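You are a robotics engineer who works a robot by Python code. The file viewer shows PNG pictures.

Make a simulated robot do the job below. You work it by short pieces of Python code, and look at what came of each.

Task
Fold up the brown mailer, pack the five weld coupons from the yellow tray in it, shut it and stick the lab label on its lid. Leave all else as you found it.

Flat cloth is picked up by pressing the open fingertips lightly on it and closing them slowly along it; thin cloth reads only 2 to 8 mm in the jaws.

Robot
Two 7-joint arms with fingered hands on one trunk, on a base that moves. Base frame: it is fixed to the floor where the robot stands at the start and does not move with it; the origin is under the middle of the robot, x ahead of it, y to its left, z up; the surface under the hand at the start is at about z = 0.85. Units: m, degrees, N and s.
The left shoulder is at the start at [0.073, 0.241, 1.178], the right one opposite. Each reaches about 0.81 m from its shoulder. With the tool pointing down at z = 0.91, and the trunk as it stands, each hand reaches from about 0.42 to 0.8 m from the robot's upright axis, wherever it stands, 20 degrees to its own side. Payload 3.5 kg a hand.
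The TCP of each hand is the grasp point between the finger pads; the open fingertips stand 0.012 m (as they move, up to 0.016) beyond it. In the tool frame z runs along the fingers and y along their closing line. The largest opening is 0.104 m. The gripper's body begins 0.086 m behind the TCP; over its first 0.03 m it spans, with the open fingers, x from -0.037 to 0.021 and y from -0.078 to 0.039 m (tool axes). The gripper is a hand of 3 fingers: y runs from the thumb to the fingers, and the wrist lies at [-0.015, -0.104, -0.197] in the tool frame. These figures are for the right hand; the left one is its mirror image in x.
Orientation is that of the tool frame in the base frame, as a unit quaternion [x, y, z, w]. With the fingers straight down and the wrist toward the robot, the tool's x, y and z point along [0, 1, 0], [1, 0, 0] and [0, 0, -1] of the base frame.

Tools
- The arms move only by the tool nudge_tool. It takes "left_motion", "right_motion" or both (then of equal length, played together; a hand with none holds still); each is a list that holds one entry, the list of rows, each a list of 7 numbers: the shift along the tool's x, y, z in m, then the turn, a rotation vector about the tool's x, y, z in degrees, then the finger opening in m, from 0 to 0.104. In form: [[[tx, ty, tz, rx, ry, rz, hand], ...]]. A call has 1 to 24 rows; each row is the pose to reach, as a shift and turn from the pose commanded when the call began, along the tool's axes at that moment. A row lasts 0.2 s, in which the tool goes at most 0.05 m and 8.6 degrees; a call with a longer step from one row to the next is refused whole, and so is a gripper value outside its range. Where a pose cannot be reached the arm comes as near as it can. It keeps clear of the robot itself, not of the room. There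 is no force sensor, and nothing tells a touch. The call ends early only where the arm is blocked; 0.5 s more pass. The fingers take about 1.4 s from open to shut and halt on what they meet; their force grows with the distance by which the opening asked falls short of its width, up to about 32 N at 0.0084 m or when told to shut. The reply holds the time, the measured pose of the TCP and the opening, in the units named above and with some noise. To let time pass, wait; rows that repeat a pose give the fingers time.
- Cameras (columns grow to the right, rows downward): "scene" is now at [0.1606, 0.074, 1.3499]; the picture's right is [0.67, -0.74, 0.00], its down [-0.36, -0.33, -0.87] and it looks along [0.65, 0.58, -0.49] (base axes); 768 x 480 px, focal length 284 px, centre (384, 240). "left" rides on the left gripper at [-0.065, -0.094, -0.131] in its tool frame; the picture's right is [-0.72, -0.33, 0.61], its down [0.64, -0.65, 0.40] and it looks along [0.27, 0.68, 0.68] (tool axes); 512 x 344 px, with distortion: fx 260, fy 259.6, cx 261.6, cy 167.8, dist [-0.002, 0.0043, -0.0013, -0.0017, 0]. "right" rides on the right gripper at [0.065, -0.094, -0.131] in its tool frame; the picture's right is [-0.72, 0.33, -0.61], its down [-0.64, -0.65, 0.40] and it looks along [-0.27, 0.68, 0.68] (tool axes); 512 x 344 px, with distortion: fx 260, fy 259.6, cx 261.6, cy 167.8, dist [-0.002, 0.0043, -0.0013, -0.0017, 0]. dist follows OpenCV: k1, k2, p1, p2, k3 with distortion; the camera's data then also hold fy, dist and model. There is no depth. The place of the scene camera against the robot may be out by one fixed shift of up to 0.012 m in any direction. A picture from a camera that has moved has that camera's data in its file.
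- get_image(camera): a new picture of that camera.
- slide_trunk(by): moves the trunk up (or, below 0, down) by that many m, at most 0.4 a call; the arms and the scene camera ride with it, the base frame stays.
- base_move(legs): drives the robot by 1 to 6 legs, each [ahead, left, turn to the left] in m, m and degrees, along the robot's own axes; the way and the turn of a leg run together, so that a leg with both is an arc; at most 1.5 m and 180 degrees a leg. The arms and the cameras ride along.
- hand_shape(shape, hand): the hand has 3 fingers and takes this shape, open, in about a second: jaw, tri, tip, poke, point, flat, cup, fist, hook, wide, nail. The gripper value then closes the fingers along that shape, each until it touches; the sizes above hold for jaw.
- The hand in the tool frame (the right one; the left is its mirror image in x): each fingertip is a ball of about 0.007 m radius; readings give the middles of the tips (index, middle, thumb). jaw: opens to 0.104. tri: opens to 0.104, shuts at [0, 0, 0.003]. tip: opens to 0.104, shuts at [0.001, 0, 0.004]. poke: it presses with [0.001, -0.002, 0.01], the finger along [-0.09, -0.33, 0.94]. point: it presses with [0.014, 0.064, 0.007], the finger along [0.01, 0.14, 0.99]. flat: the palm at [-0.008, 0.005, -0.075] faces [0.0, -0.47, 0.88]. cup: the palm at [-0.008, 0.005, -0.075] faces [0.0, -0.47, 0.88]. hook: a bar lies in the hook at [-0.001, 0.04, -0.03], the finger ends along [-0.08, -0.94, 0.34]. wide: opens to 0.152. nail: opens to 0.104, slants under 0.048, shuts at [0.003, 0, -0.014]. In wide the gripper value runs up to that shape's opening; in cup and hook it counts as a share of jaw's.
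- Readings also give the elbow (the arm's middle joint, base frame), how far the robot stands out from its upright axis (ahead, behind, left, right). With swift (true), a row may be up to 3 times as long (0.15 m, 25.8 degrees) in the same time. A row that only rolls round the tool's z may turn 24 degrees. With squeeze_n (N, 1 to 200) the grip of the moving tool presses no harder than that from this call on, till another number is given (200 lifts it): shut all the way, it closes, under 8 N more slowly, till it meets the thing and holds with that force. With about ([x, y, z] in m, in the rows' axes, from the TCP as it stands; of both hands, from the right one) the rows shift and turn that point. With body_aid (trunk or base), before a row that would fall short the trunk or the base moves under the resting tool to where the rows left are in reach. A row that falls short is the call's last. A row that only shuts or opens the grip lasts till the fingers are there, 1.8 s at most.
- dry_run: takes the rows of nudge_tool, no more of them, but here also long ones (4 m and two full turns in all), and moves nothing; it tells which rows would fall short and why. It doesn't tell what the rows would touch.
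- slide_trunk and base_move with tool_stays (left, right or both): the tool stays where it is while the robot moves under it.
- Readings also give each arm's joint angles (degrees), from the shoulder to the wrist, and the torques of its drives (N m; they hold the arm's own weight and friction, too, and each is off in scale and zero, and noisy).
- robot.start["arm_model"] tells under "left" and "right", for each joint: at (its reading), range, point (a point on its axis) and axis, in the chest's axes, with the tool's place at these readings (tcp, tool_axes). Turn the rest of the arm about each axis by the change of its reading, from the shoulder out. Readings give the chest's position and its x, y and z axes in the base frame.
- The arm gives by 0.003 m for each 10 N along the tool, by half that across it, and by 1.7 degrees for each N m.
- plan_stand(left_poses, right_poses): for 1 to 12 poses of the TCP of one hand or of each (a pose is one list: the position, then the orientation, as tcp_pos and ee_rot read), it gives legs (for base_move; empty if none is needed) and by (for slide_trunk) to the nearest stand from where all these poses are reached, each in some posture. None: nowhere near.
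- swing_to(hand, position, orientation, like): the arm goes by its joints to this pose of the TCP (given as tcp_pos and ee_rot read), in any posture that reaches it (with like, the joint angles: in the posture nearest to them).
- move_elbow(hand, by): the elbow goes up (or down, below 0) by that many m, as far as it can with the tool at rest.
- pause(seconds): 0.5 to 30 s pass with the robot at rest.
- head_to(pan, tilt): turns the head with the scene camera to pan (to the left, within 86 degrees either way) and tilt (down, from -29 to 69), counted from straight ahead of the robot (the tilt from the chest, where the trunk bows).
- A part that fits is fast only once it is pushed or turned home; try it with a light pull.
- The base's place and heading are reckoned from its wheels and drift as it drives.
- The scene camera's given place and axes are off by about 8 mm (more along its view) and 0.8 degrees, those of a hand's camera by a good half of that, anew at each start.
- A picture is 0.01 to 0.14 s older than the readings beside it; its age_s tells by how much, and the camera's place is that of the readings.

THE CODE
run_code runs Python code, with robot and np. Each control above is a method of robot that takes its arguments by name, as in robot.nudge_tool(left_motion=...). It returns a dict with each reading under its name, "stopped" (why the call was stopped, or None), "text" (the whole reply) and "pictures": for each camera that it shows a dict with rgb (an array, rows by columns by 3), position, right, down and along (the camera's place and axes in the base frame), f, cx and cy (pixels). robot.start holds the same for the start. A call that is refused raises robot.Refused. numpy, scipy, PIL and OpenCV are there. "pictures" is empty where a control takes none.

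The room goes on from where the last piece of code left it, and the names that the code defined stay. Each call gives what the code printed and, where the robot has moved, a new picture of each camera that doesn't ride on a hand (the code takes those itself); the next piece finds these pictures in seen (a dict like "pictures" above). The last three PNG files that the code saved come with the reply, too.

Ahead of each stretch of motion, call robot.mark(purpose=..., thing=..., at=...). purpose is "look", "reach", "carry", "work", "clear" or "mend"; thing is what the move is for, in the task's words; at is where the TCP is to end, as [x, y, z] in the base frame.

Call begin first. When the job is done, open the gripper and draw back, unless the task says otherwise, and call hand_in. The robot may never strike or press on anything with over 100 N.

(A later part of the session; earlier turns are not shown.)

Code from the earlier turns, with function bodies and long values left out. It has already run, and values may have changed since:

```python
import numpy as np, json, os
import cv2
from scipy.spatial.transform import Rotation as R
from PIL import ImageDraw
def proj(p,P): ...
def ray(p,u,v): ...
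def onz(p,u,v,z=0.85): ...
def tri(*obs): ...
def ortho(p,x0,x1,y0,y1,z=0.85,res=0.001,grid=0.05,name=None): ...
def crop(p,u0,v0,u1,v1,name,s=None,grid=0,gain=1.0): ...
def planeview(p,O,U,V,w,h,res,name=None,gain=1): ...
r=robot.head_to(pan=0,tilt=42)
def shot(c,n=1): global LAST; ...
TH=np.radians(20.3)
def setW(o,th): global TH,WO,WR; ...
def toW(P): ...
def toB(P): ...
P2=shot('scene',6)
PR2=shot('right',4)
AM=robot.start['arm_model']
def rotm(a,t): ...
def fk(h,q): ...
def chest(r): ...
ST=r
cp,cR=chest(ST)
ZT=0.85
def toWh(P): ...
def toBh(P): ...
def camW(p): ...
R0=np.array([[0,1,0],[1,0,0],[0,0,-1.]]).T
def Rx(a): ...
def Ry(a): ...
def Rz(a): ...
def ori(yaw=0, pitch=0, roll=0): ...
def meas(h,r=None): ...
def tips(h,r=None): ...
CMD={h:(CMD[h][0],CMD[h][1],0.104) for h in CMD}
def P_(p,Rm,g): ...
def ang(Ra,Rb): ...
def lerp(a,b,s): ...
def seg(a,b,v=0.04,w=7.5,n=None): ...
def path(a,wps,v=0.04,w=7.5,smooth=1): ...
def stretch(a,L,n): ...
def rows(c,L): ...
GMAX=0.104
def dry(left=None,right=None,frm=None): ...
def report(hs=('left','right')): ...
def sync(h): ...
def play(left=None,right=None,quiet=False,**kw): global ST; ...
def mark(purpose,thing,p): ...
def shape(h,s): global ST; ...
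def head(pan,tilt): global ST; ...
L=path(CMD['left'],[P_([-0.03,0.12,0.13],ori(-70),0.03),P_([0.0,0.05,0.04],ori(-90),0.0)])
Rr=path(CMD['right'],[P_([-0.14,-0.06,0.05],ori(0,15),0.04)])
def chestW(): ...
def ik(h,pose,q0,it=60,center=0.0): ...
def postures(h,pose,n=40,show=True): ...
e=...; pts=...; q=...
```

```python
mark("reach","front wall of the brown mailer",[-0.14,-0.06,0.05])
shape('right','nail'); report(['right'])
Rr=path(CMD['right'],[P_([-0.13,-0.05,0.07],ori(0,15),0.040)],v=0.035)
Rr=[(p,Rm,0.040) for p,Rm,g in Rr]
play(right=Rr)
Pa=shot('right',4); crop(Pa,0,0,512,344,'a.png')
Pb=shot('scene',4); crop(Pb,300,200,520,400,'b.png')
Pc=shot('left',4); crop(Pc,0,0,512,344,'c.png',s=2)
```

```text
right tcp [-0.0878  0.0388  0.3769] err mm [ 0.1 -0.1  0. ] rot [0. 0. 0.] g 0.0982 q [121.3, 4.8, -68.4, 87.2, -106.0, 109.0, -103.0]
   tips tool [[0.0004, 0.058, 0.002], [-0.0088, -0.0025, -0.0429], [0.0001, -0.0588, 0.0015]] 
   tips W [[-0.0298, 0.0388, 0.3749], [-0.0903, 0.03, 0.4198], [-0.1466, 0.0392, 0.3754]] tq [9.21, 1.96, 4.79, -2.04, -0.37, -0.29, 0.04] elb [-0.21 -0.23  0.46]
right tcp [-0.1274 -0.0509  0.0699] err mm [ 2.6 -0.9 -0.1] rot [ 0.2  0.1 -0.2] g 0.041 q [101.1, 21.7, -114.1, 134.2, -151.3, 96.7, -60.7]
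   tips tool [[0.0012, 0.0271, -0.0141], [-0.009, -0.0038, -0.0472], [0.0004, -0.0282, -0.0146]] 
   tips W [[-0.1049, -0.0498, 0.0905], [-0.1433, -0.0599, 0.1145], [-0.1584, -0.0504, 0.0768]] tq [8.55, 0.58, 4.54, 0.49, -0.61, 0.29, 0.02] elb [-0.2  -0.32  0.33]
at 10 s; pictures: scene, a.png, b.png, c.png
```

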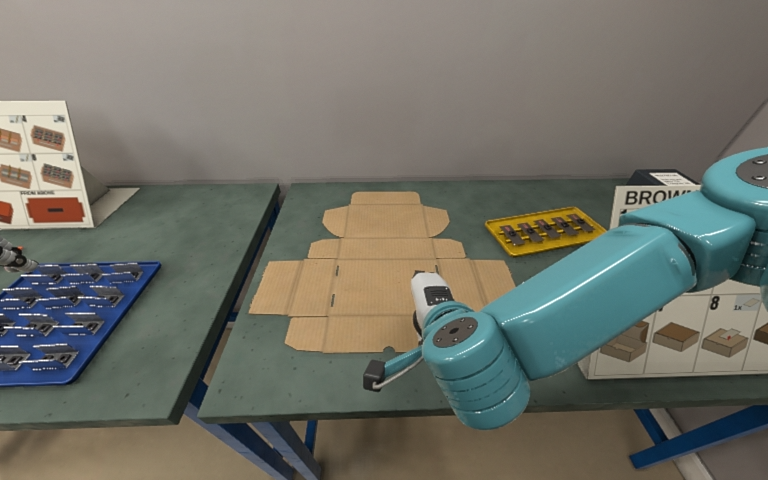

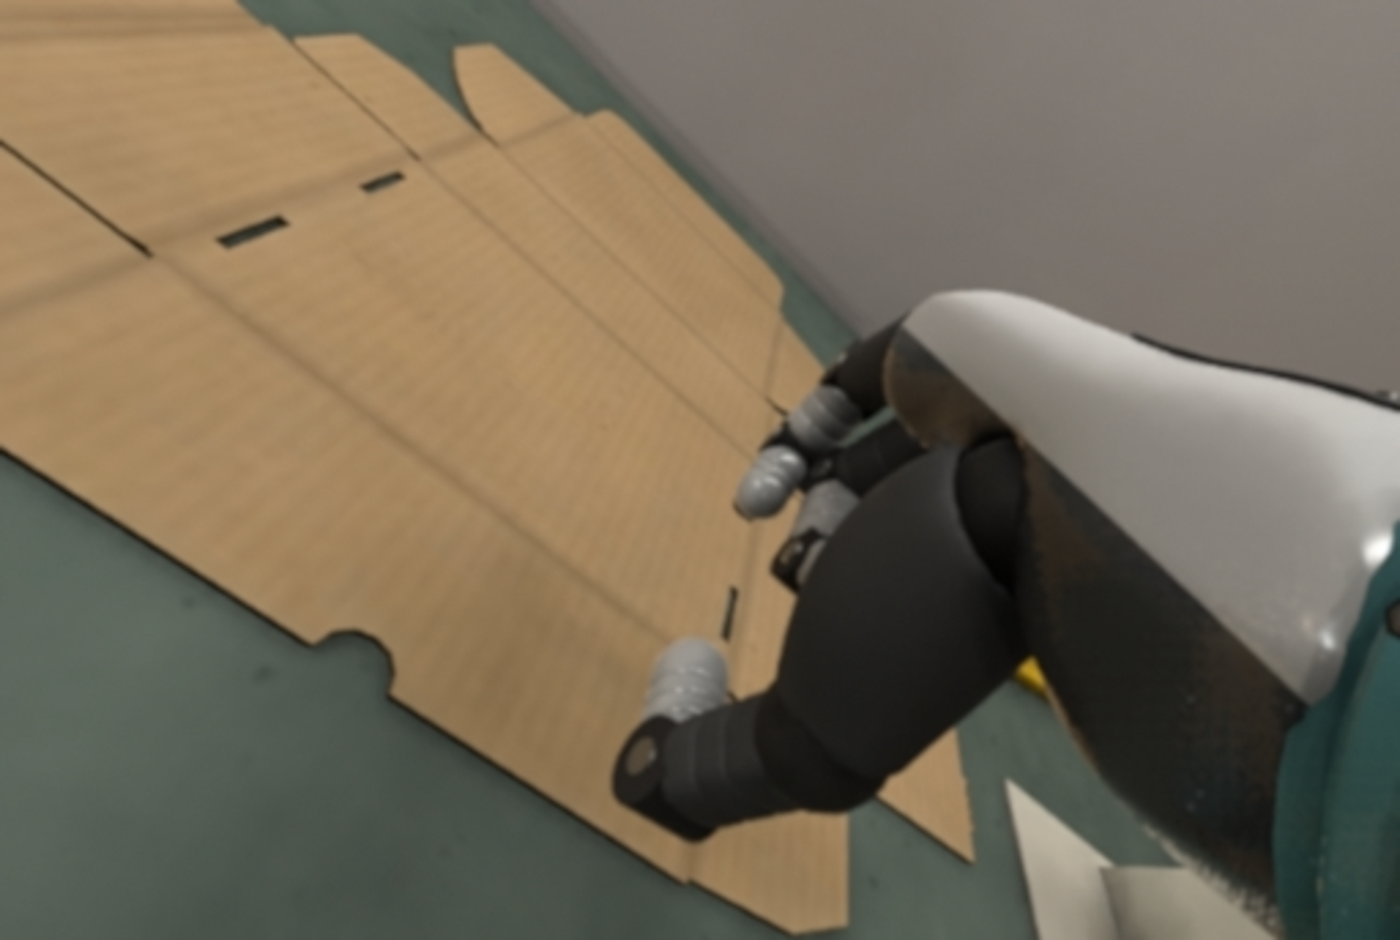

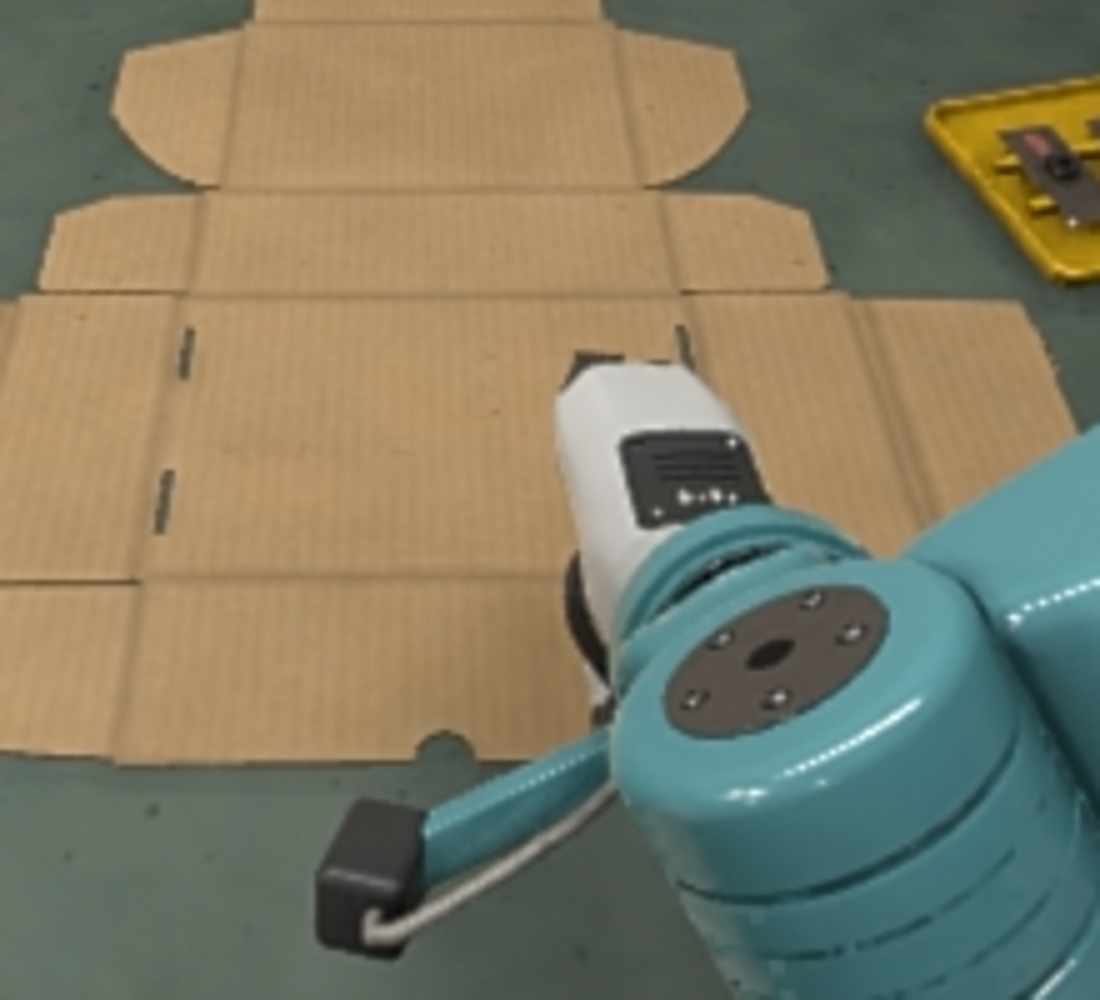

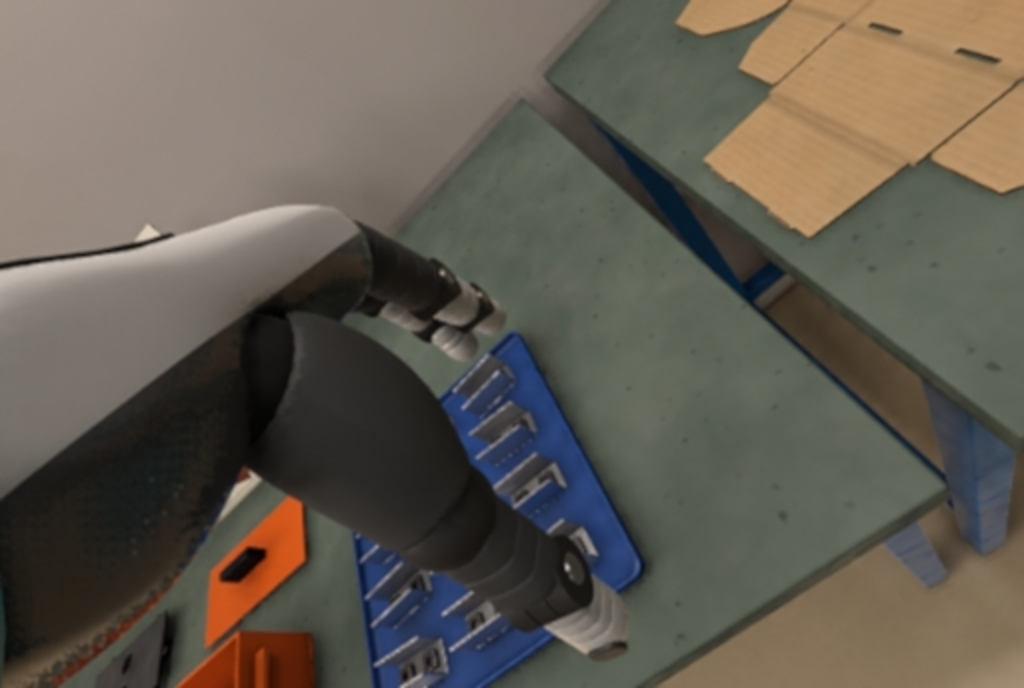

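```python
from scipy.optimize import least_squares
def patch(pw,c,half,res=0.0005,z=0.0):
    s=np.arange(-half,half+res/2,res); X,Y=np.meshgrid(c[0]-s,c[1]-s,indexing='ij')
    uv=np.nan_to_num(proj(pw,np.stack([X,Y,np.full_like(X,z)],-1)),nan=-100).astype(np.float32)
    ok=(uv[...,0]>1).all() and (uv[...,1]>1).all() and (uv[...,0]<pw['rgb'].shape[1]-1).all() and (uv[...,1]<pw['rgb'].shape[0]-1).all()
    im=cv2.remap(pw['rgb'].astype(np.float32),uv[...,0]-.5,uv[...,1]-.5,cv2.INTER_CUBIC)
    return im[...,0].copy(),ok
F=[]
for sg in(1,-1):
    for x,y in [(-0.144,0.115),(-0.126,0.186),(-0.072,0.190),(-0.072,0.117),(-0.065,0.272),(0.076,0.272),(0.083,0.19),(0.082,0.117),(0.138,0.186),(0.157,0.115),(0.273,0.172),(0.297,0.108),(0.366,0.098),(0.061,0.111),(0.030,0.111),(-0.019,0.111),(-0.05,0.111)]:
        F.append((x,sg*y+0.002))
F.append((-0.138,0.002)); F=np.array(F)
def match(ref,pw,F,guess=None,sr=0.016,hp=0.011,thr=0.88):
    out={}
    for i,c in enumerate(F):
        t,ok=patch(ref,c,hp); g=c if guess is None else c+guess
        im,_=patch(pw,g,hp+sr)
        m=cv2.matchTemplate(im,t,cv2.TM_CCOEFF_NORMED); k=np.unravel_index(m.argmax(),m.shape)
        if m.max()<thr or min(k)==0 or max(k)==m.shape[0]-1: continue
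        sub=[(m[k[0]-1,k[1]]-m[k[0]+1,k[1]])/(2*(m[k[0]-1,k[1]]+m[k[0]+1,k[1]]-2*m[k])),(m[k[0],k[1]-1]-m[k[0],k[1]+1])/(2*(m[k[0],k[1]-1]+m[k[0],k[1]+1]-2*m[k]))]
        d=g+sr-(np.array(k)+sub)*0.0005
        if patch(pw,d,hp*0.8)[1]: out[i]=(proj(pw,[*d,0]),d-c,m.max())
    return out
views=[('scene',camW(P2)),('right',camW(PR2)),('right',camW(Pa)),('left',camW(Pc))]
OBS=[{i:(proj(views[0][1],[*c,0]),0,1) for i,c in enumerate(F)}]
for nm,pw in views[1:]:
    o=match(views[0][1],pw,F); OBS.append(o); print(nm,[(i,np.round(v[1]*1000,1).tolist(),round(float(v[2]),2)) for i,v in o.items()])
p,Rm,g=meas('right'); print(proj(camW(Pa),tips('right'))*1400/512)
ortho(camW(Pa),-0.2,0.2,-0.3,0.3,z=0,res=0.00045,name='a.png')
im=crop(Pa,210,130,330,320,None); s=1000/190; d=ImageDraw.Draw(im)
for t in tips('right')[[0,2]]:
    u,v=proj(camW(Pa),t); rr=0.007*260/np.linalg.norm(t-camW(Pa)['position'])*s
    d.ellipse([(u-210)*s-rr,(v-130)*s-rr,(u-210)*s+rr,(v-130)*s+rr],outline='red')
im.save('b.png')
```

```text
right [(0, [-4.2, -4.7], 0.99), (2, [-5.6, -6.4], 0.99), (3, [-5.5, -4.9], 0.97), (5, [-9.0, -7.8], 1.0), (6, [-8.7, -6.1], 0.99), (7, [-8.0, -3.8], 0.89), (8, [-9.5, -5.8], 1.0), (9, [-9.4, -3.7], 0.97), (10, [-11.6, -5.4], 0.99), (11, [-12.0, -3.1], 0.99), (12, [-13.1, -3.2], 0.99), (13, [-7.9, -4.6], 0.93), (14, [-7.3, -4.4], 0.97), (15, [-6.9, -4.5], 0.98), (16, [-6.2, -4.5], 0.98), (19, [-3.2, 2.3], 0.96), (23, [13.5, -14.0], 0.89), (24, [-7.7, 0.1], 0.95), (25, [-7.5, 1.2], 0.95), (26, [-8.6, 0.5], 0.97), (27, [-9.6, 0.5], 0.99), (28, [-10.2, 0.0], 0.99), (29, [-14.7, 3.1], 0.89), (30, [-6.4, 0.0], 0.95), (31, [-6.5, -0.2], 0.97), (34, [-4.1, -2.2], 0.99)]
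right [(3, [-7.4, -5.8], 0.95), (6, [-10.6, -7.1], 0.99), (7, [-10.1, -5.6], 0.94), (8, [-10.8, -6.8], 0.99), (9, [-11.5, -4.0], 0.96), (10, [-11.7, -5.7], 0.98), (11, [-13.5, -3.9], 0.97), (12, [-10.9, -3.1], 0.97), (13, [-9.9, -5.3], 0.98), (14, [-9.2, -5.5], 0.98), (15, [-8.7, -5.6], 0.96), (16, [-7.9, -5.7], 0.96), (17, [-4.4, 0.6], 0.96), (21, [-5.0, 2.3], 0.99), (25, [-11.7, -7.0], 0.88), (26, [-10.1, 3.1], 0.89), (27, [-12.8, -12.3], 0.92), (28, [-9.9, -0.7], 0.97), (29, [-6.6, -1.3], 0.97), (32, [-6.9, -0.4], 0.99), (33, [-4.5, -0.4], 0.94), (34, [-5.0, -3.3], 0.98)]
left [(2, [-8.3, -3.0], 0.98), (4, [-8.2, -4.2], 0.99), (5, [-10.7, -4.3], 0.99), (6, [-10.8, -2.5], 0.99), (7, [-10.6, -0.4], 0.94), (8, [-11.8, -2.8], 1.0), (10, [-15.1, -2.2], 1.0), (13, [-10.9, -1.4], 0.98), (14, [-9.8, -1.2], 0.97), (15, [-9.8, -1.5], 0.98)]
[[770.5884629  494.00046159]
 [876.42894094 572.45475532]
 [698.94384458 685.0557791 ]]
at 10 s; pictures: a.png, b.png
```

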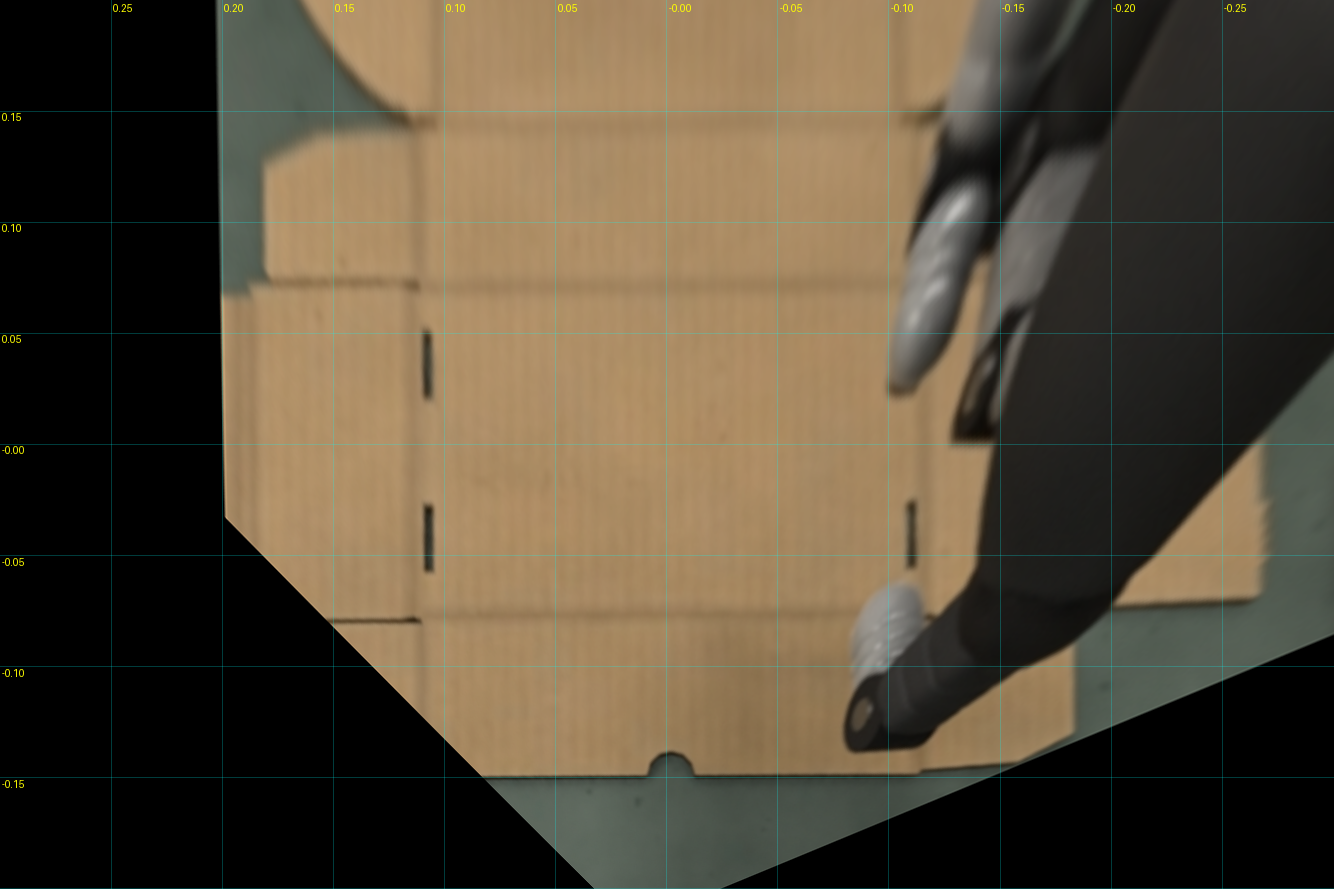

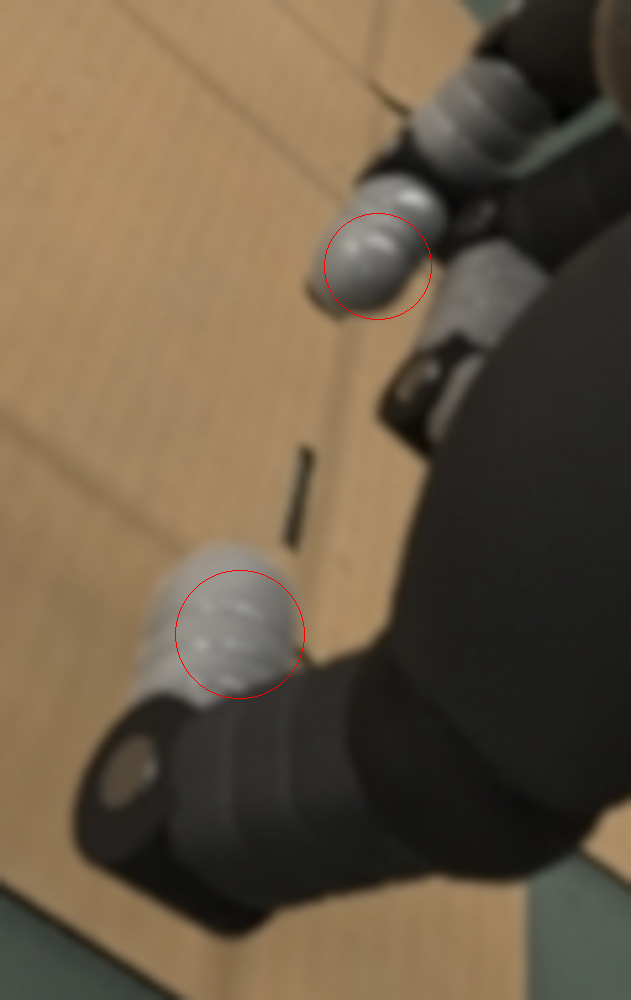

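```python
CAL={c:np.zeros(6) for c in('scene','left','right')}
def fix(pw,x):
    q=dict(pw); A=np.array([pw['right'],pw['down'],pw['along']]).T; u,_,v=np.linalg.svd(A); A=u@v
    q['position']=pw['position']+A@x[:3]; B=A@R.from_rotvec(x[3:]).as_matrix()
    q['right'],q['down'],q['along']=B.T; return q
bad={1:[23,29,7],2:[25,26,27,29,12,33],3:[]}
OB=[{i:v for i,v in o.items() if i not in bad.get(k,[])} for k,o in enumerate(OBS)]
tipobs=[(tips('right')[0],(210+363/5.263,130+262/5.263)),(tips('right')[2],(210+226/5.263,130+612/5.263))]
def res(x):
    cal={'scene':x[:6],'left':x[6:12],'right':x[12:18]}; z=x[18]; P=np.c_[x[19:].reshape(-1,2),np.full(len(F),z)]
    r=[x[:3]/0.006,x[3:6]/0.009,x[6:9]/0.003,x[9:12]/0.005,x[12:15]/0.003,x[15:18]/0.005,[(z-0.0015)/0.01]]
    for (nm,pw),o in zip(views,OB):
        q=fix(pw,cal[nm]); ii=list(o)
        r.append(((proj(q,P[ii])-np.array([o[i][0] for i in ii]))/0.5).ravel())
    q=fix(views[2][1],cal['right'])
    for t,uv in tipobs: r.append((proj(q,t)-uv)/2.5)
    return np.concatenate(r)
x0=np.r_[np.zeros(19),F.ravel()]
s=least_squares(res,x0,loss='soft_l1',x_scale=0.003); x=s.x
print(np.round(x[:18].reshape(3,6)*[1000,1000,1000,57.3,57.3,57.3],2),'z',x[18],'rms',np.sqrt(np.mean(s.fun**2)))
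print('sd z',np.sqrt(np.linalg.inv(s.jac.T@s.jac)[18,18]))
CAL={'scene':x[:6],'left':x[6:12],'right':x[12:18]}; zb=x[18]
def cam(c,n=3): return fix(camW(shot(c,n)),CAL[c])
ortho(fix(views[0][1],CAL['scene']),-0.17,0.38,-0.30,0.30,z=zb,res=0.0005,name='a.png',grid=0.02)
ortho(fix(views[1][1],CAL['right']),-0.17,0.38,-0.30,0.30,z=zb,res=0.0005,name='b.png',grid=0.02)
```

```text
[[ 1.71  7.22  1.79  0.01  0.16 -0.17]
 [ 1.61 -1.02 -0.95  0.14  0.1  -0.09]
 [ 1.46  0.02 -3.46 -0.2  -0.03  0.01]] z 0.0003934358847704582 rms 0.26025024376159234
sd z 0.0013995125072865633
at 10 s; pictures: a.png, b.png
```

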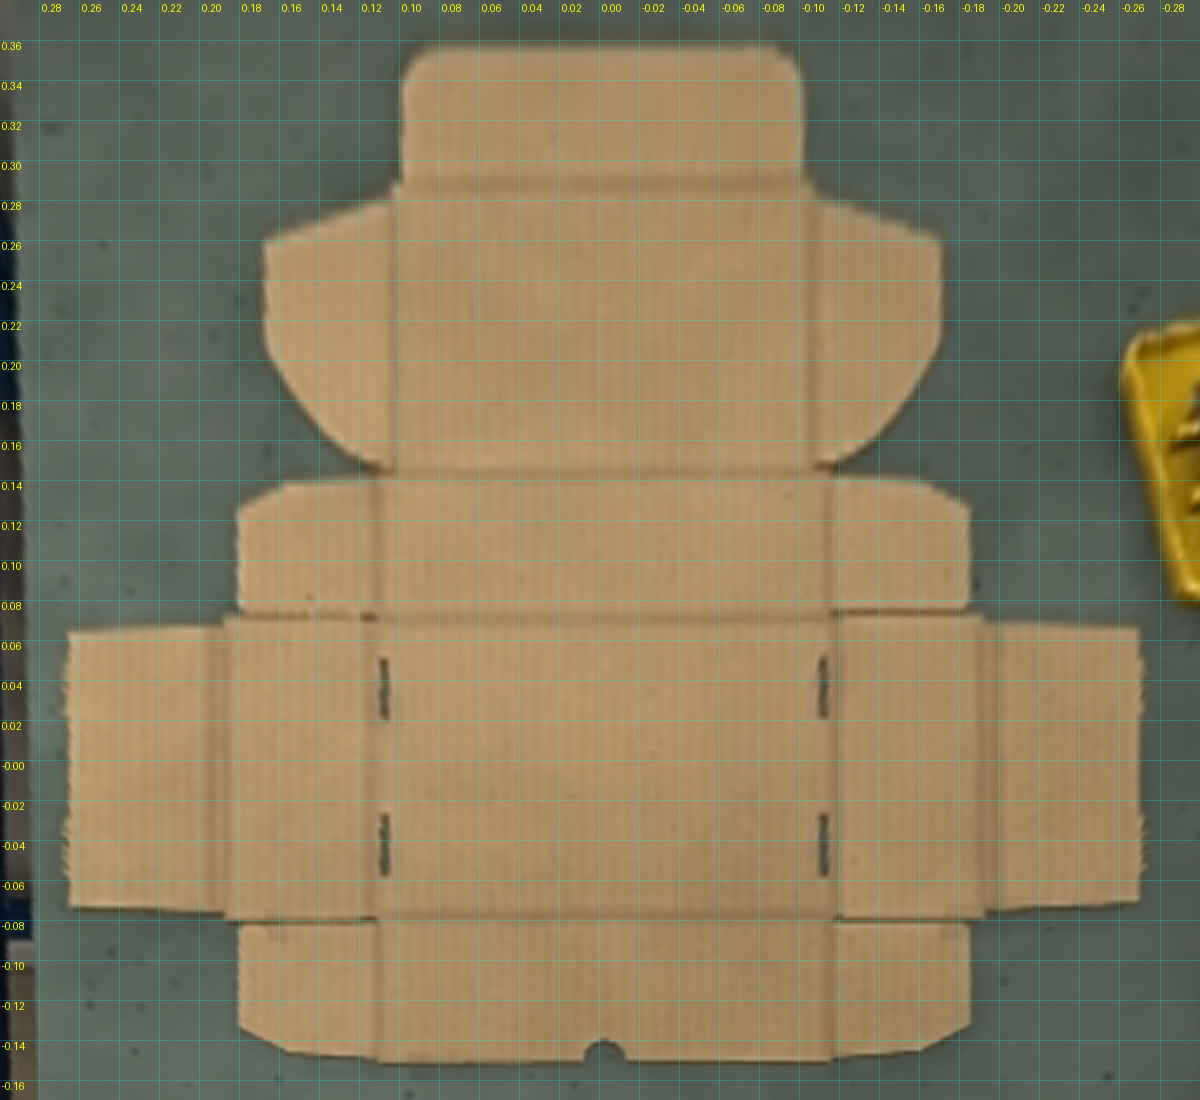

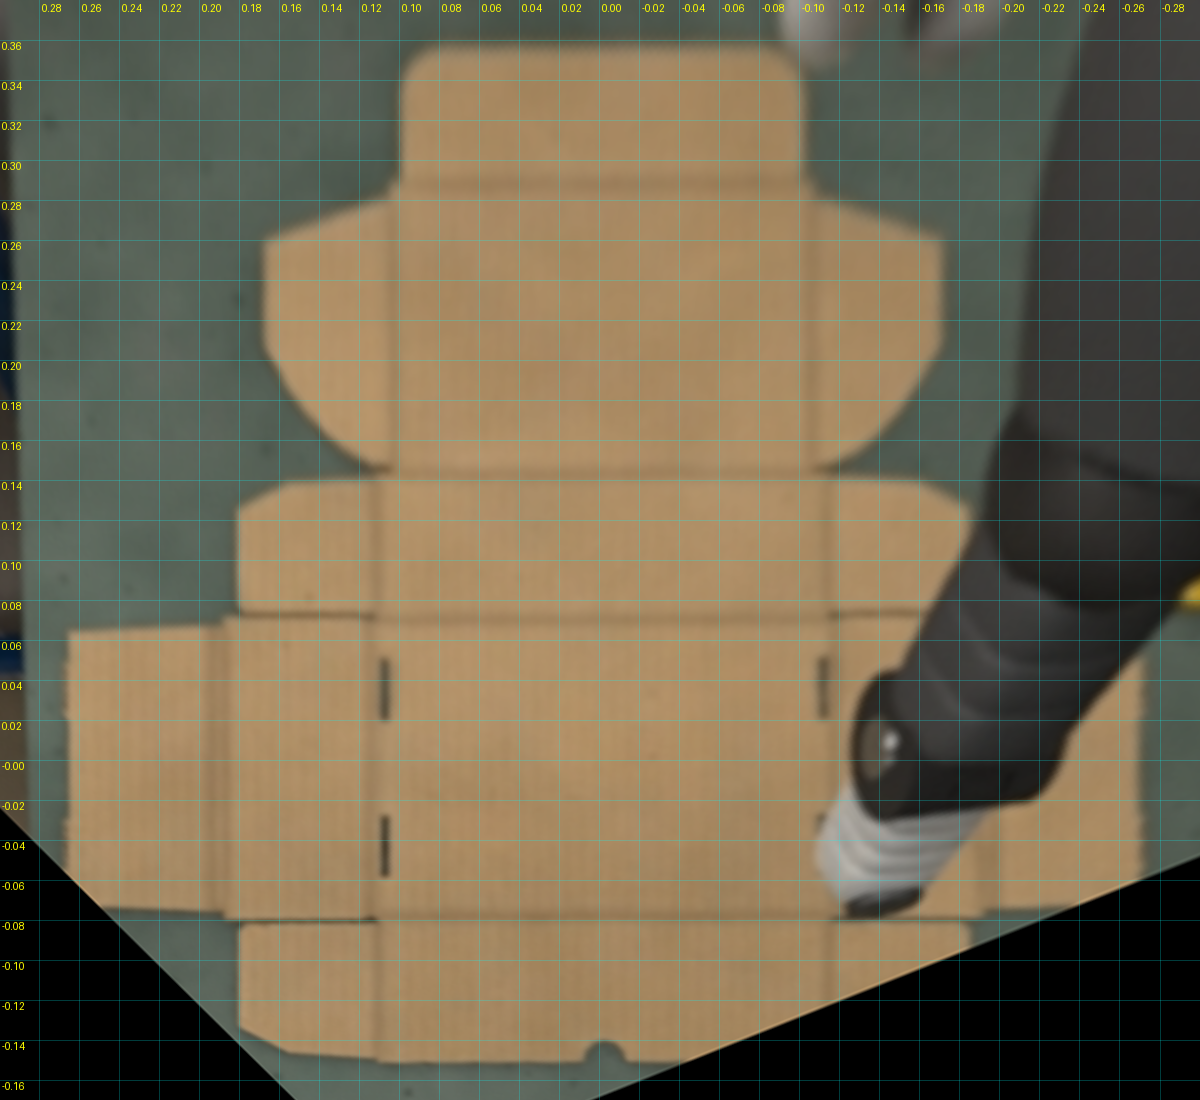

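```python
def reorigin(d,dth=0):
    # shift W by d (and turn), keeping the commanded poses
    old={h:(toBh(c[0]),WR@c[1],c[2]) for h,c in CMD.items()}
    setW(toB([d[0],d[1],0]),TH+np.radians(dth))
    for h,c in old.items(): CMD[h]=(toWh(c[0]),WR.T@c[1],c[2])
reorigin([-0.0033,-0.002],0.1)
A_=0.07375;B_=0.1165;H_=0.0737
def T_(Rm=np.eye(3),t=(0,0,0)):
    M=np.eye(4);M[:3,:3]=Rm;M[:3,3]=t;return M
def boxpolys(b):
    g=lambda k:b.get(k,0.0)
    B=T_(Rz(g('yaw')),(g('x'),g('y'),g('z')+0.0008)); out={}
    def add(n,M,pts): out[n]=(np.c_[np.array(pts,float),np.zeros(len(pts)),np.ones(len(pts))]@M.T)[:,:3]
    add('base',B,[(-A_,-B_),(A_,-B_),(A_,B_),(-A_,B_)])
    for nm,sx in(('F',-1),('B',1)):
        M=B@T_(Ry(-sx*g(nm)),(sx*A_,0,0))
        add(nm,M,[(0,-.1133),(sx*H_,-.1133),(sx*H_,.1133),(0,.1133)])
        for sn,sy in(('L',1),('R',-1)):
            E=M@T_(Rx(sy*g('e'+nm+sn)),(0,sy*.1133,0))
            add('e'+nm+sn,E,[(sx*.004,0),(sx*.072,0),(sx*.0695,sy*.046),(sx*.056,sy*.070),(sx*.004,sy*.070)])
        if nm=='B':
            Ld=M@T_(Ry(-g('lid')),(H_,0,0)); add('lid',Ld,[(0,-.1045),(.144,-.1045),(.144,.1045),(0,.1045)])
            add('tuck',Ld@T_(Ry(-g('tuck')),(.144,0,0)),[(0,-.1005),(.054,-.1005),(.065,-.096),(.0695,-.085),(.0695,.085),(.065,.096),(.054,.1005),(0,.1005)])
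            for sn,sy in(('L',1),('R',-1)):
                add('d'+sn,Ld@T_(Rx(sy*g('d'+sn)),(0,sy*.1045,0)),[(.004,0),(.137,0),(.117,sy*.0645),(.066,sy*.0645),(.048,sy*.057),(.024,sy*.040),(.011,sy*.024),(.004,sy*.008)])
    for sn,sy in(('L',1),('R',-1)):
        M=B@T_(Rx(sy*g('o'+sn)),(0,sy*B_,0)); add('o'+sn,M,[(-.0752,0),(.0752,0),(.0752,sy*.0735),(-.0752,sy*.0735)])
        M=M@T_(Rx(sy*g('s'+sn)),(0,sy*.0735,0)); add('s'+sn,M,[(-.072,0),(.072,0),(.072,sy*.0065),(-.072,sy*.0065)])
        M=M@T_(Rx(sy*g('i'+sn)),(0,sy*.0065,0)); add('i'+sn,M,[(-.072,0),(.072,0),(.0688,sy*.0715),(-.0688,sy*.0715)])
        for k,sx in enumerate((1,-1)): add('slot'+sn+str(k),B,[(sx*.0243,sy*.108),(sx*.0548,sy*.108),(sx*.0548,sy*.112),(sx*.0243,sy*.112)])
    return out
BOX={}
def view(pw,name,box=None,win=None,s=None,pts=None,grid=0,only=None,gain=1.0):
    win=win or (0,0,pw['rgb'].shape[1],pw['rgb'].shape[0]); u0,v0,u1,v1=win
    s=s or min(1100/(u1-u0),800/(v1-v0))
    im=crop(pw,u0,v0,u1,v1,None,s=s,grid=grid,gain=gain); d=ImageDraw.Draw(im,'RGBA')
    if box is not None:
        for n,P in boxpolys(box).items():
            if only and not any(n.startswith(o) for o in only): continue
            for a,b in zip(P,np.roll(P,-1,0)):
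                uv=(proj(pw,a+np.linspace(0,1,6)[:,None]*(b-a))-[u0,v0])*s
                if np.isfinite(uv).all() and np.abs(uv).max()<5000: d.line([tuple(x) for x in uv],fill=(0,255,255,170),width=1)
    for t in (pts if pts is not None else []):
        u,v=(proj(pw,t)-[u0,v0])*s; rr=0.007*pw['f']/np.linalg.norm(t-pw['position'])*s
        if np.isfinite(u): d.ellipse([u-rr,v-rr,u+rr,v+rr],outline='red')
    if name: im.save(name)
    return im
def simswing(h,q1,n=8):
    cp,cR=chestW(); q0=np.array(ST[h+'_joint angles'])
    for s in np.linspace(0,1,n):
        p,Rm,pts,ax=fk(h,q0+(np.array(q1)-q0)*s); print(np.round(cR@p+cp,3),'wrist',np.round(cR@pts[5]+cp,2),'z',np.round(cR@Rm[:,2],2))
def track(h,L,q=None,every=0):
    q=q if q is not None else ST[h+'_joint angles']; worst=0; rg=np.array(AM[h]['range']); mm=999
    for i,ps in enumerate(L):
        q,e,pts=ik(h,ps,q); worst=max(worst,e); mm=min(mm,np.min(np.minimum(q-rg[:,0],rg[:,1]-q)))
        if every and i%every==0: print('  ',i,np.round(q).astype(int),round(e,4),'elb',np.round(pts[3],2),'wr',np.round(pts[5],2))
    print(h,'end',np.round(q).astype(int),'worst',round(worst,4),'margin',round(mm,1),'elb',np.round(pts[3],2),'wr',np.round(pts[5],2)); return q
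tgt=P_([0.005,0.065,0.07],ori(-80),0.104)
q1,e,pts=ik('left',tgt,[90,22,-95,70,120,-60,-55]); print(q1,e,pts[3]); simswing('left',q1)
view(fix(camW(P2),CAL['scene']),'a.png',BOX,win=(240,180,540,360));
```

```text
[ 96.31431037  26.29713486 -97.77621141  75.60891153 113.33935618
 -50.25880538 -40.22650813] 1.4527216019326466e-06 [-0.19765799  0.36200165  0.3109593 ]
[-0.211  0.432  0.227] wrist [-0.32  0.45  0.42] z [-0.  0. -1.]
[-0.171  0.38   0.193] wrist [-0.26  0.46  0.38] z [-0.05 -0.21 -0.98]
[-0.131  0.309  0.173] wrist [-0.19  0.44  0.34] z [-0.11 -0.36 -0.93]
[-0.099  0.227  0.16 ] wrist [-0.13  0.39  0.31] z [-0.18 -0.43 -0.88]
[-0.079  0.146  0.148] wrist [-0.08  0.32  0.29] z [-0.24 -0.43 -0.87]
[-0.066  0.081  0.127] wrist [-0.04  0.25  0.27] z [-0.25 -0.35 -0.9 ]
[-0.043  0.049  0.095] wrist [-0.02  0.19  0.27] z [-0.17 -0.2  -0.96]
[0.005 0.065 0.07 ] wrist [0.   0.17 0.27] z [ 0.  0. -1.]
at 10 s; pictures: a.png
```

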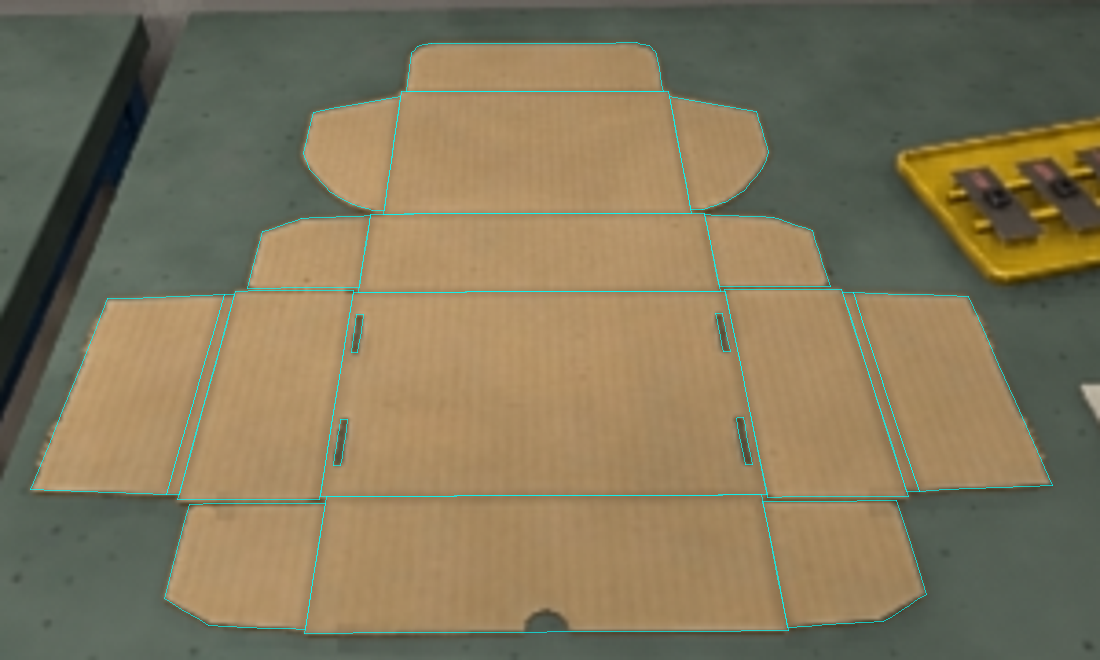

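```python
def swing(h,pose,like=None):
    global ST
    kw=dict(hand=h,position=[float(x) for x in toBh(pose[0])],orientation=[float(x) for x in R.from_matrix(WR@pose[1]).as_quat()])
    if like is not None: kw['like']=[float(x) for x in like]
    ST=robot.swing_to(**kw); CMD[h]=(pose[0],pose[1],CMD[h][2])
    if ST['stopped']: print('STOPPED',ST['stopped'])
    report([h])
mark("reach","base of the brown mailer",[0.0,0.055,0.012])
tgt=P_([0.012,0.085,0.075],ori(-80),0.104)
q1,e,pts=ik('left',tgt,q1)
swing('left',tgt,q1)
L=path(CMD['left'],[P_([0.0,0.055,0.035],ori(-80),0.0),P_([0.0,0.055,0.016],ori(-80),0.0)],v=0.01)
L=[(p,Rm,0.0) for p,Rm,g in L]
play(left=L,squeeze_n=8)
print(ST['robot x, y, heading'],ST['chest position'])
Pl=cam('left'); view(Pl,'a.png',BOX,pts=tips('left'))
```

```text
left tcp [0.0125 0.0872 0.0754] err mm [0.5 2.2 0.4] rot [-0.2 -0.1 -0.3] g 0.1037 q [93.0, 28.4, -91.8, 74.0, 110.9, -54.9, -42.8]
   tips tool [[-0.0059, 0.0584, 0.0027], [0.0115, 0.059, 0.0035], [-0.0004, -0.0591, 0.0022]] 
   tips W [[0.0166, 0.0286, 0.073], [0.0338, 0.031, 0.0722], [0.0021, 0.1454, 0.0729]] tq [14.67, 0.58, 6.1, 0.52, 0.18, 0.36, 0.05] elb [-0.2   0.37  0.3 ]
left tcp [0.0004 0.0553 0.0162] err mm [0.4 0.3 0.2] rot [-0.2 -0.1 -0.3] g 0.052 q [86.9, 24.2, -93.1, 72.6, 106.1, -48.8, -41.5]
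   tips tool [[-0.0065, 0.0329, 0.0044], [0.0108, 0.0313, 0.0042], [-0.0002, -0.0337, 0.003]] 
   tips W [[-0.0004, 0.0218, 0.0119], [0.0164, 0.0263, 0.0121], [-0.0055, 0.0885, 0.0131]] tq [14.59, 0.98, 5.48, 0.92, 0.23, 0.4, 0.07] elb [-0.2   0.35  0.27]
[-0.1785, 0.4641, 20.3] [-0.125, 0.4807, 1.1809]
at 17 s; pictures: scene, a.png
```

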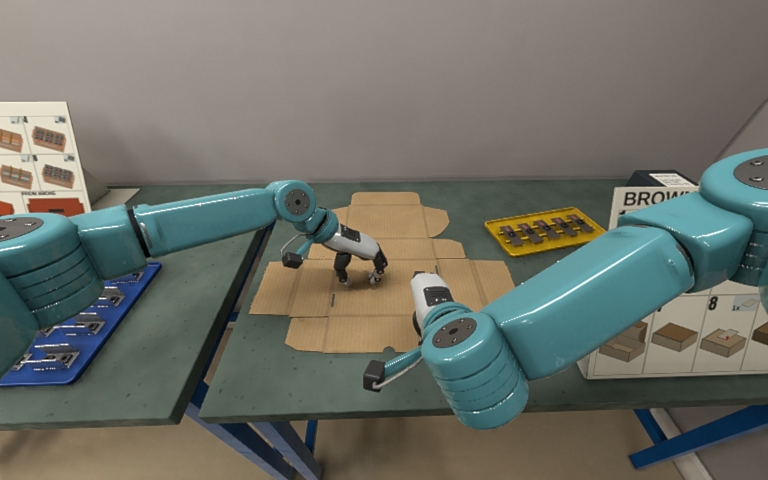

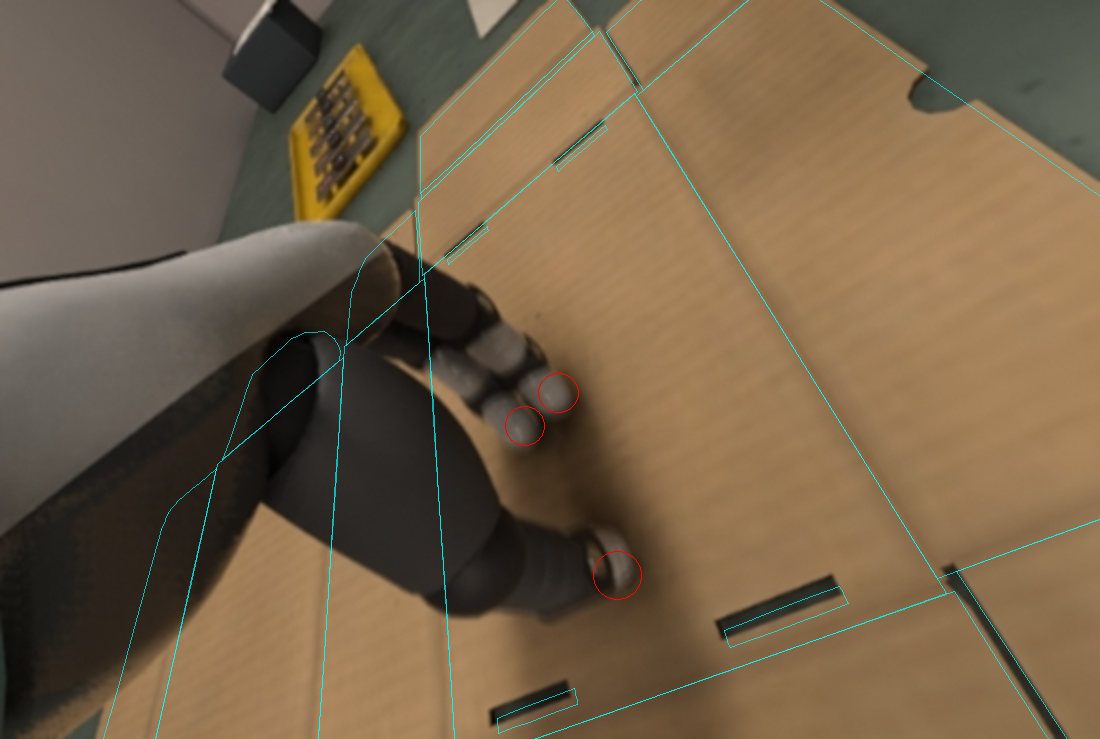

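```python
def bytip(t,Rm,g,off): return P_(np.array(t,float)-Rm@np.array(off),Rm,g)
TH40=np.array([0.0004,-0.0282,-0.0146])
mark("reach","front wall of the brown mailer",[-0.142,-0.045,0.0])
Rr=path(CMD['right'],[bytip([-0.168,-0.045,0.03],ori(0,8),0.04,TH40),bytip([-0.168,-0.045,0.012],ori(0,8),0.04,TH40)],v=0.015)
L=seg(CMD['left'],P_([0.0,0.055,0.0095],ori(-80),0.03),n=len(Rr)); L=[(p,Rm,0.03) for p,Rm,g in L]
play(left=L,right=Rr,squeeze_n=200)
Pr=cam('right'); view(Pr,'a.png',BOX,pts=tips('right'))
```

```text
left tcp [0.0006 0.0558 0.0156] err mm [0.6 0.8 6.1] rot [ 0.2 -0.1 -0. ] g 0.0309 q [86.8, 24.0, -93.2, 72.4, 105.7, -48.7, -41.0]
   tips tool [[-0.0057, 0.0223, 0.0039], [0.0109, 0.0211, 0.0041], [-0.0001, -0.0249, 0.0033]] 
   tips W [[-0.0011, 0.0329, 0.0116], [0.015, 0.0369, 0.0115], [-0.0038, 0.0803, 0.0124]] tq [10.15, 0.32, 2.05, 0.12, -0.36, 0.17, -0.05] elb [-0.2   0.35  0.27]
right tcp [-0.1374 -0.0462  0.0016] err mm [ 0.6 -0.8  0.1] rot [-0.   0.2 -0.1] g 0.041 q [93.8, 20.5, -118.3, 127.4, -153.7, 90.0, -60.4]
   tips tool [[0.0012, 0.0271, -0.0141], [-0.009, -0.0038, -0.0472], [0.0004, -0.0282, -0.0146]] 
   tips W [[-0.1125, -0.045, 0.0193], [-0.1476, -0.0552, 0.0478], [-0.1673, -0.0458, 0.0122]] tq [8.5, 0.41, 5.13, 1.8, -0.51, 0.37, 0.04] elb [-0.2  -0.31  0.29]
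at 19 s; pictures: scene, a.png
```

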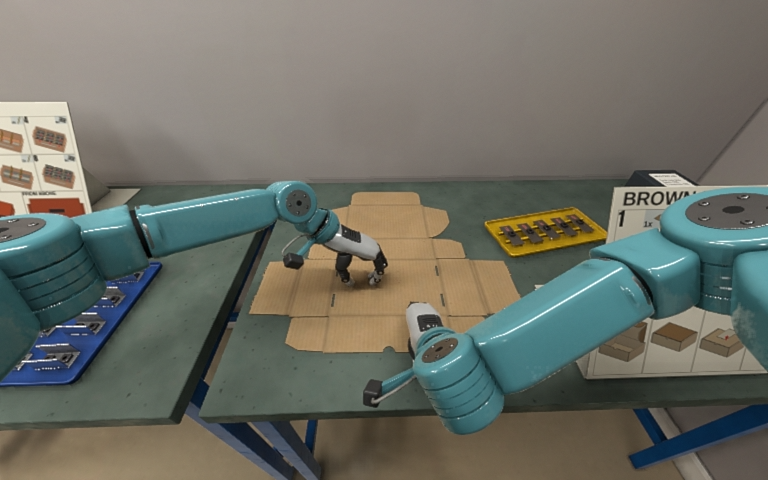

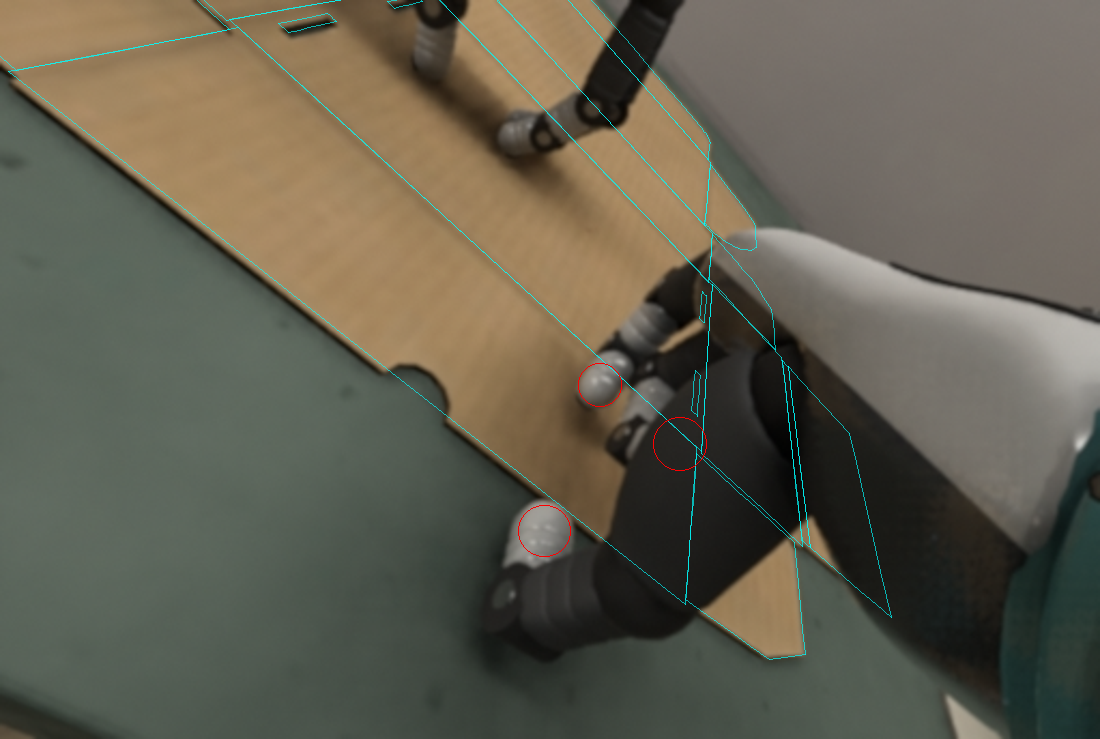

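```python
Rr=seg(CMD['right'],bytip([-0.166,-0.045,0.007],ori(0,8),0.04,TH40),n=2)
play(right=Rr); report(['left'])
Pr=cam('right'); a=view(Pr,None,None,win=(180,0,380,330),s=3,pts=list(tips('right'))+list(tips('left')),gain=1.5);a.save('a.png')
```

```text
right tcp [-0.1365 -0.0462 -0.0033] err mm [-0.4 -0.8  0.2] rot [-0.   0.2 -0.1] g 0.041 q [93.3, 20.5, -118.8, 126.7, -154.5, 89.4, -60.4]
   tips tool [[0.0012, 0.0271, -0.0141], [-0.009, -0.0038, -0.0472], [0.0004, -0.0282, -0.0146]] 
   tips W [[-0.1115, -0.0451, 0.0144], [-0.1467, -0.0552, 0.0429], [-0.1664, -0.0458, 0.0073]] tq [8.09, 0.82, 4.88, 1.75, -0.38, 0.31, 0.06] elb [-0.2  -0.31  0.29]
left tcp [0.0007 0.0554 0.0159] err mm [0.7 0.4 6.4] rot [-0.2 -0.1 -0.1] g 0.0291 q [86.7, 24.1, -93.0, 72.4, 105.9, -48.6, -41.3]
   tips tool [[-0.0057, 0.0223, 0.0039], [0.0109, 0.0211, 0.0041], [-0.0001, -0.0249, 0.0033]] 
   tips W [[-0.0011, 0.0324, 0.0121], [0.015, 0.0364, 0.0119], [-0.0037, 0.0799, 0.0125]] tq [9.23, 1.01, 2.34, -0.12, -0.45, -0.1, -0.2] elb [-0.2   0.35  0.27]
at 20 s; pictures: scene, a.png
```

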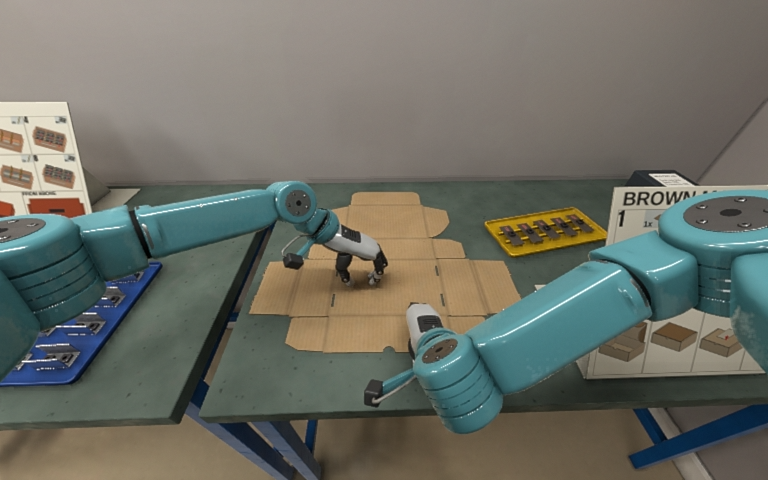

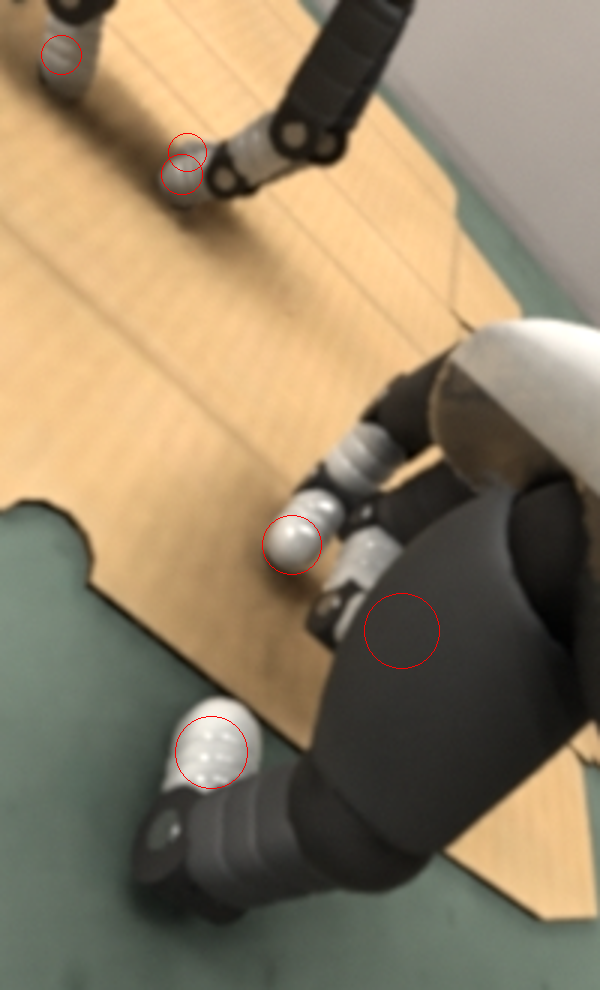

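```python
Rr=seg(CMD['right'],bytip([-0.166,-0.045,0.003],ori(0,8),0.04,TH40),n=2)
play(right=Rr)
Pr=cam('right'); a=view(Pr,None,None,win=(180,130,380,330),s=4,pts=list(tips('right')),gain=1.5);a.save('a.png')
Pl=cam('left'); view(Pl,'b.png',None,pts=list(tips('right'))+list(tips('left')),gain=1.3)
```

```text
right tcp [-0.1361 -0.0452 -0.0039] err mm [-0.   0.2  3.6] rot [-0.1  0.3 -0.1] g 0.041 q [93.2, 20.5, -118.8, 126.5, -154.3, 89.1, -60.5]
   tips tool [[0.0012, 0.0271, -0.0141], [-0.009, -0.0038, -0.0472], [0.0009, -0.0272, -0.0156]] 
   tips W [[-0.1111, -0.044, 0.0137], [-0.1462, -0.0541, 0.0424], [-0.1651, -0.0442, 0.0079]] tq [7.18, 0.42, 2.62, -0.45, 0.01, -0.25, -0.01] elb [-0.2  -0.31  0.29]
at 21 s; pictures: scene, a.png, b.png
```

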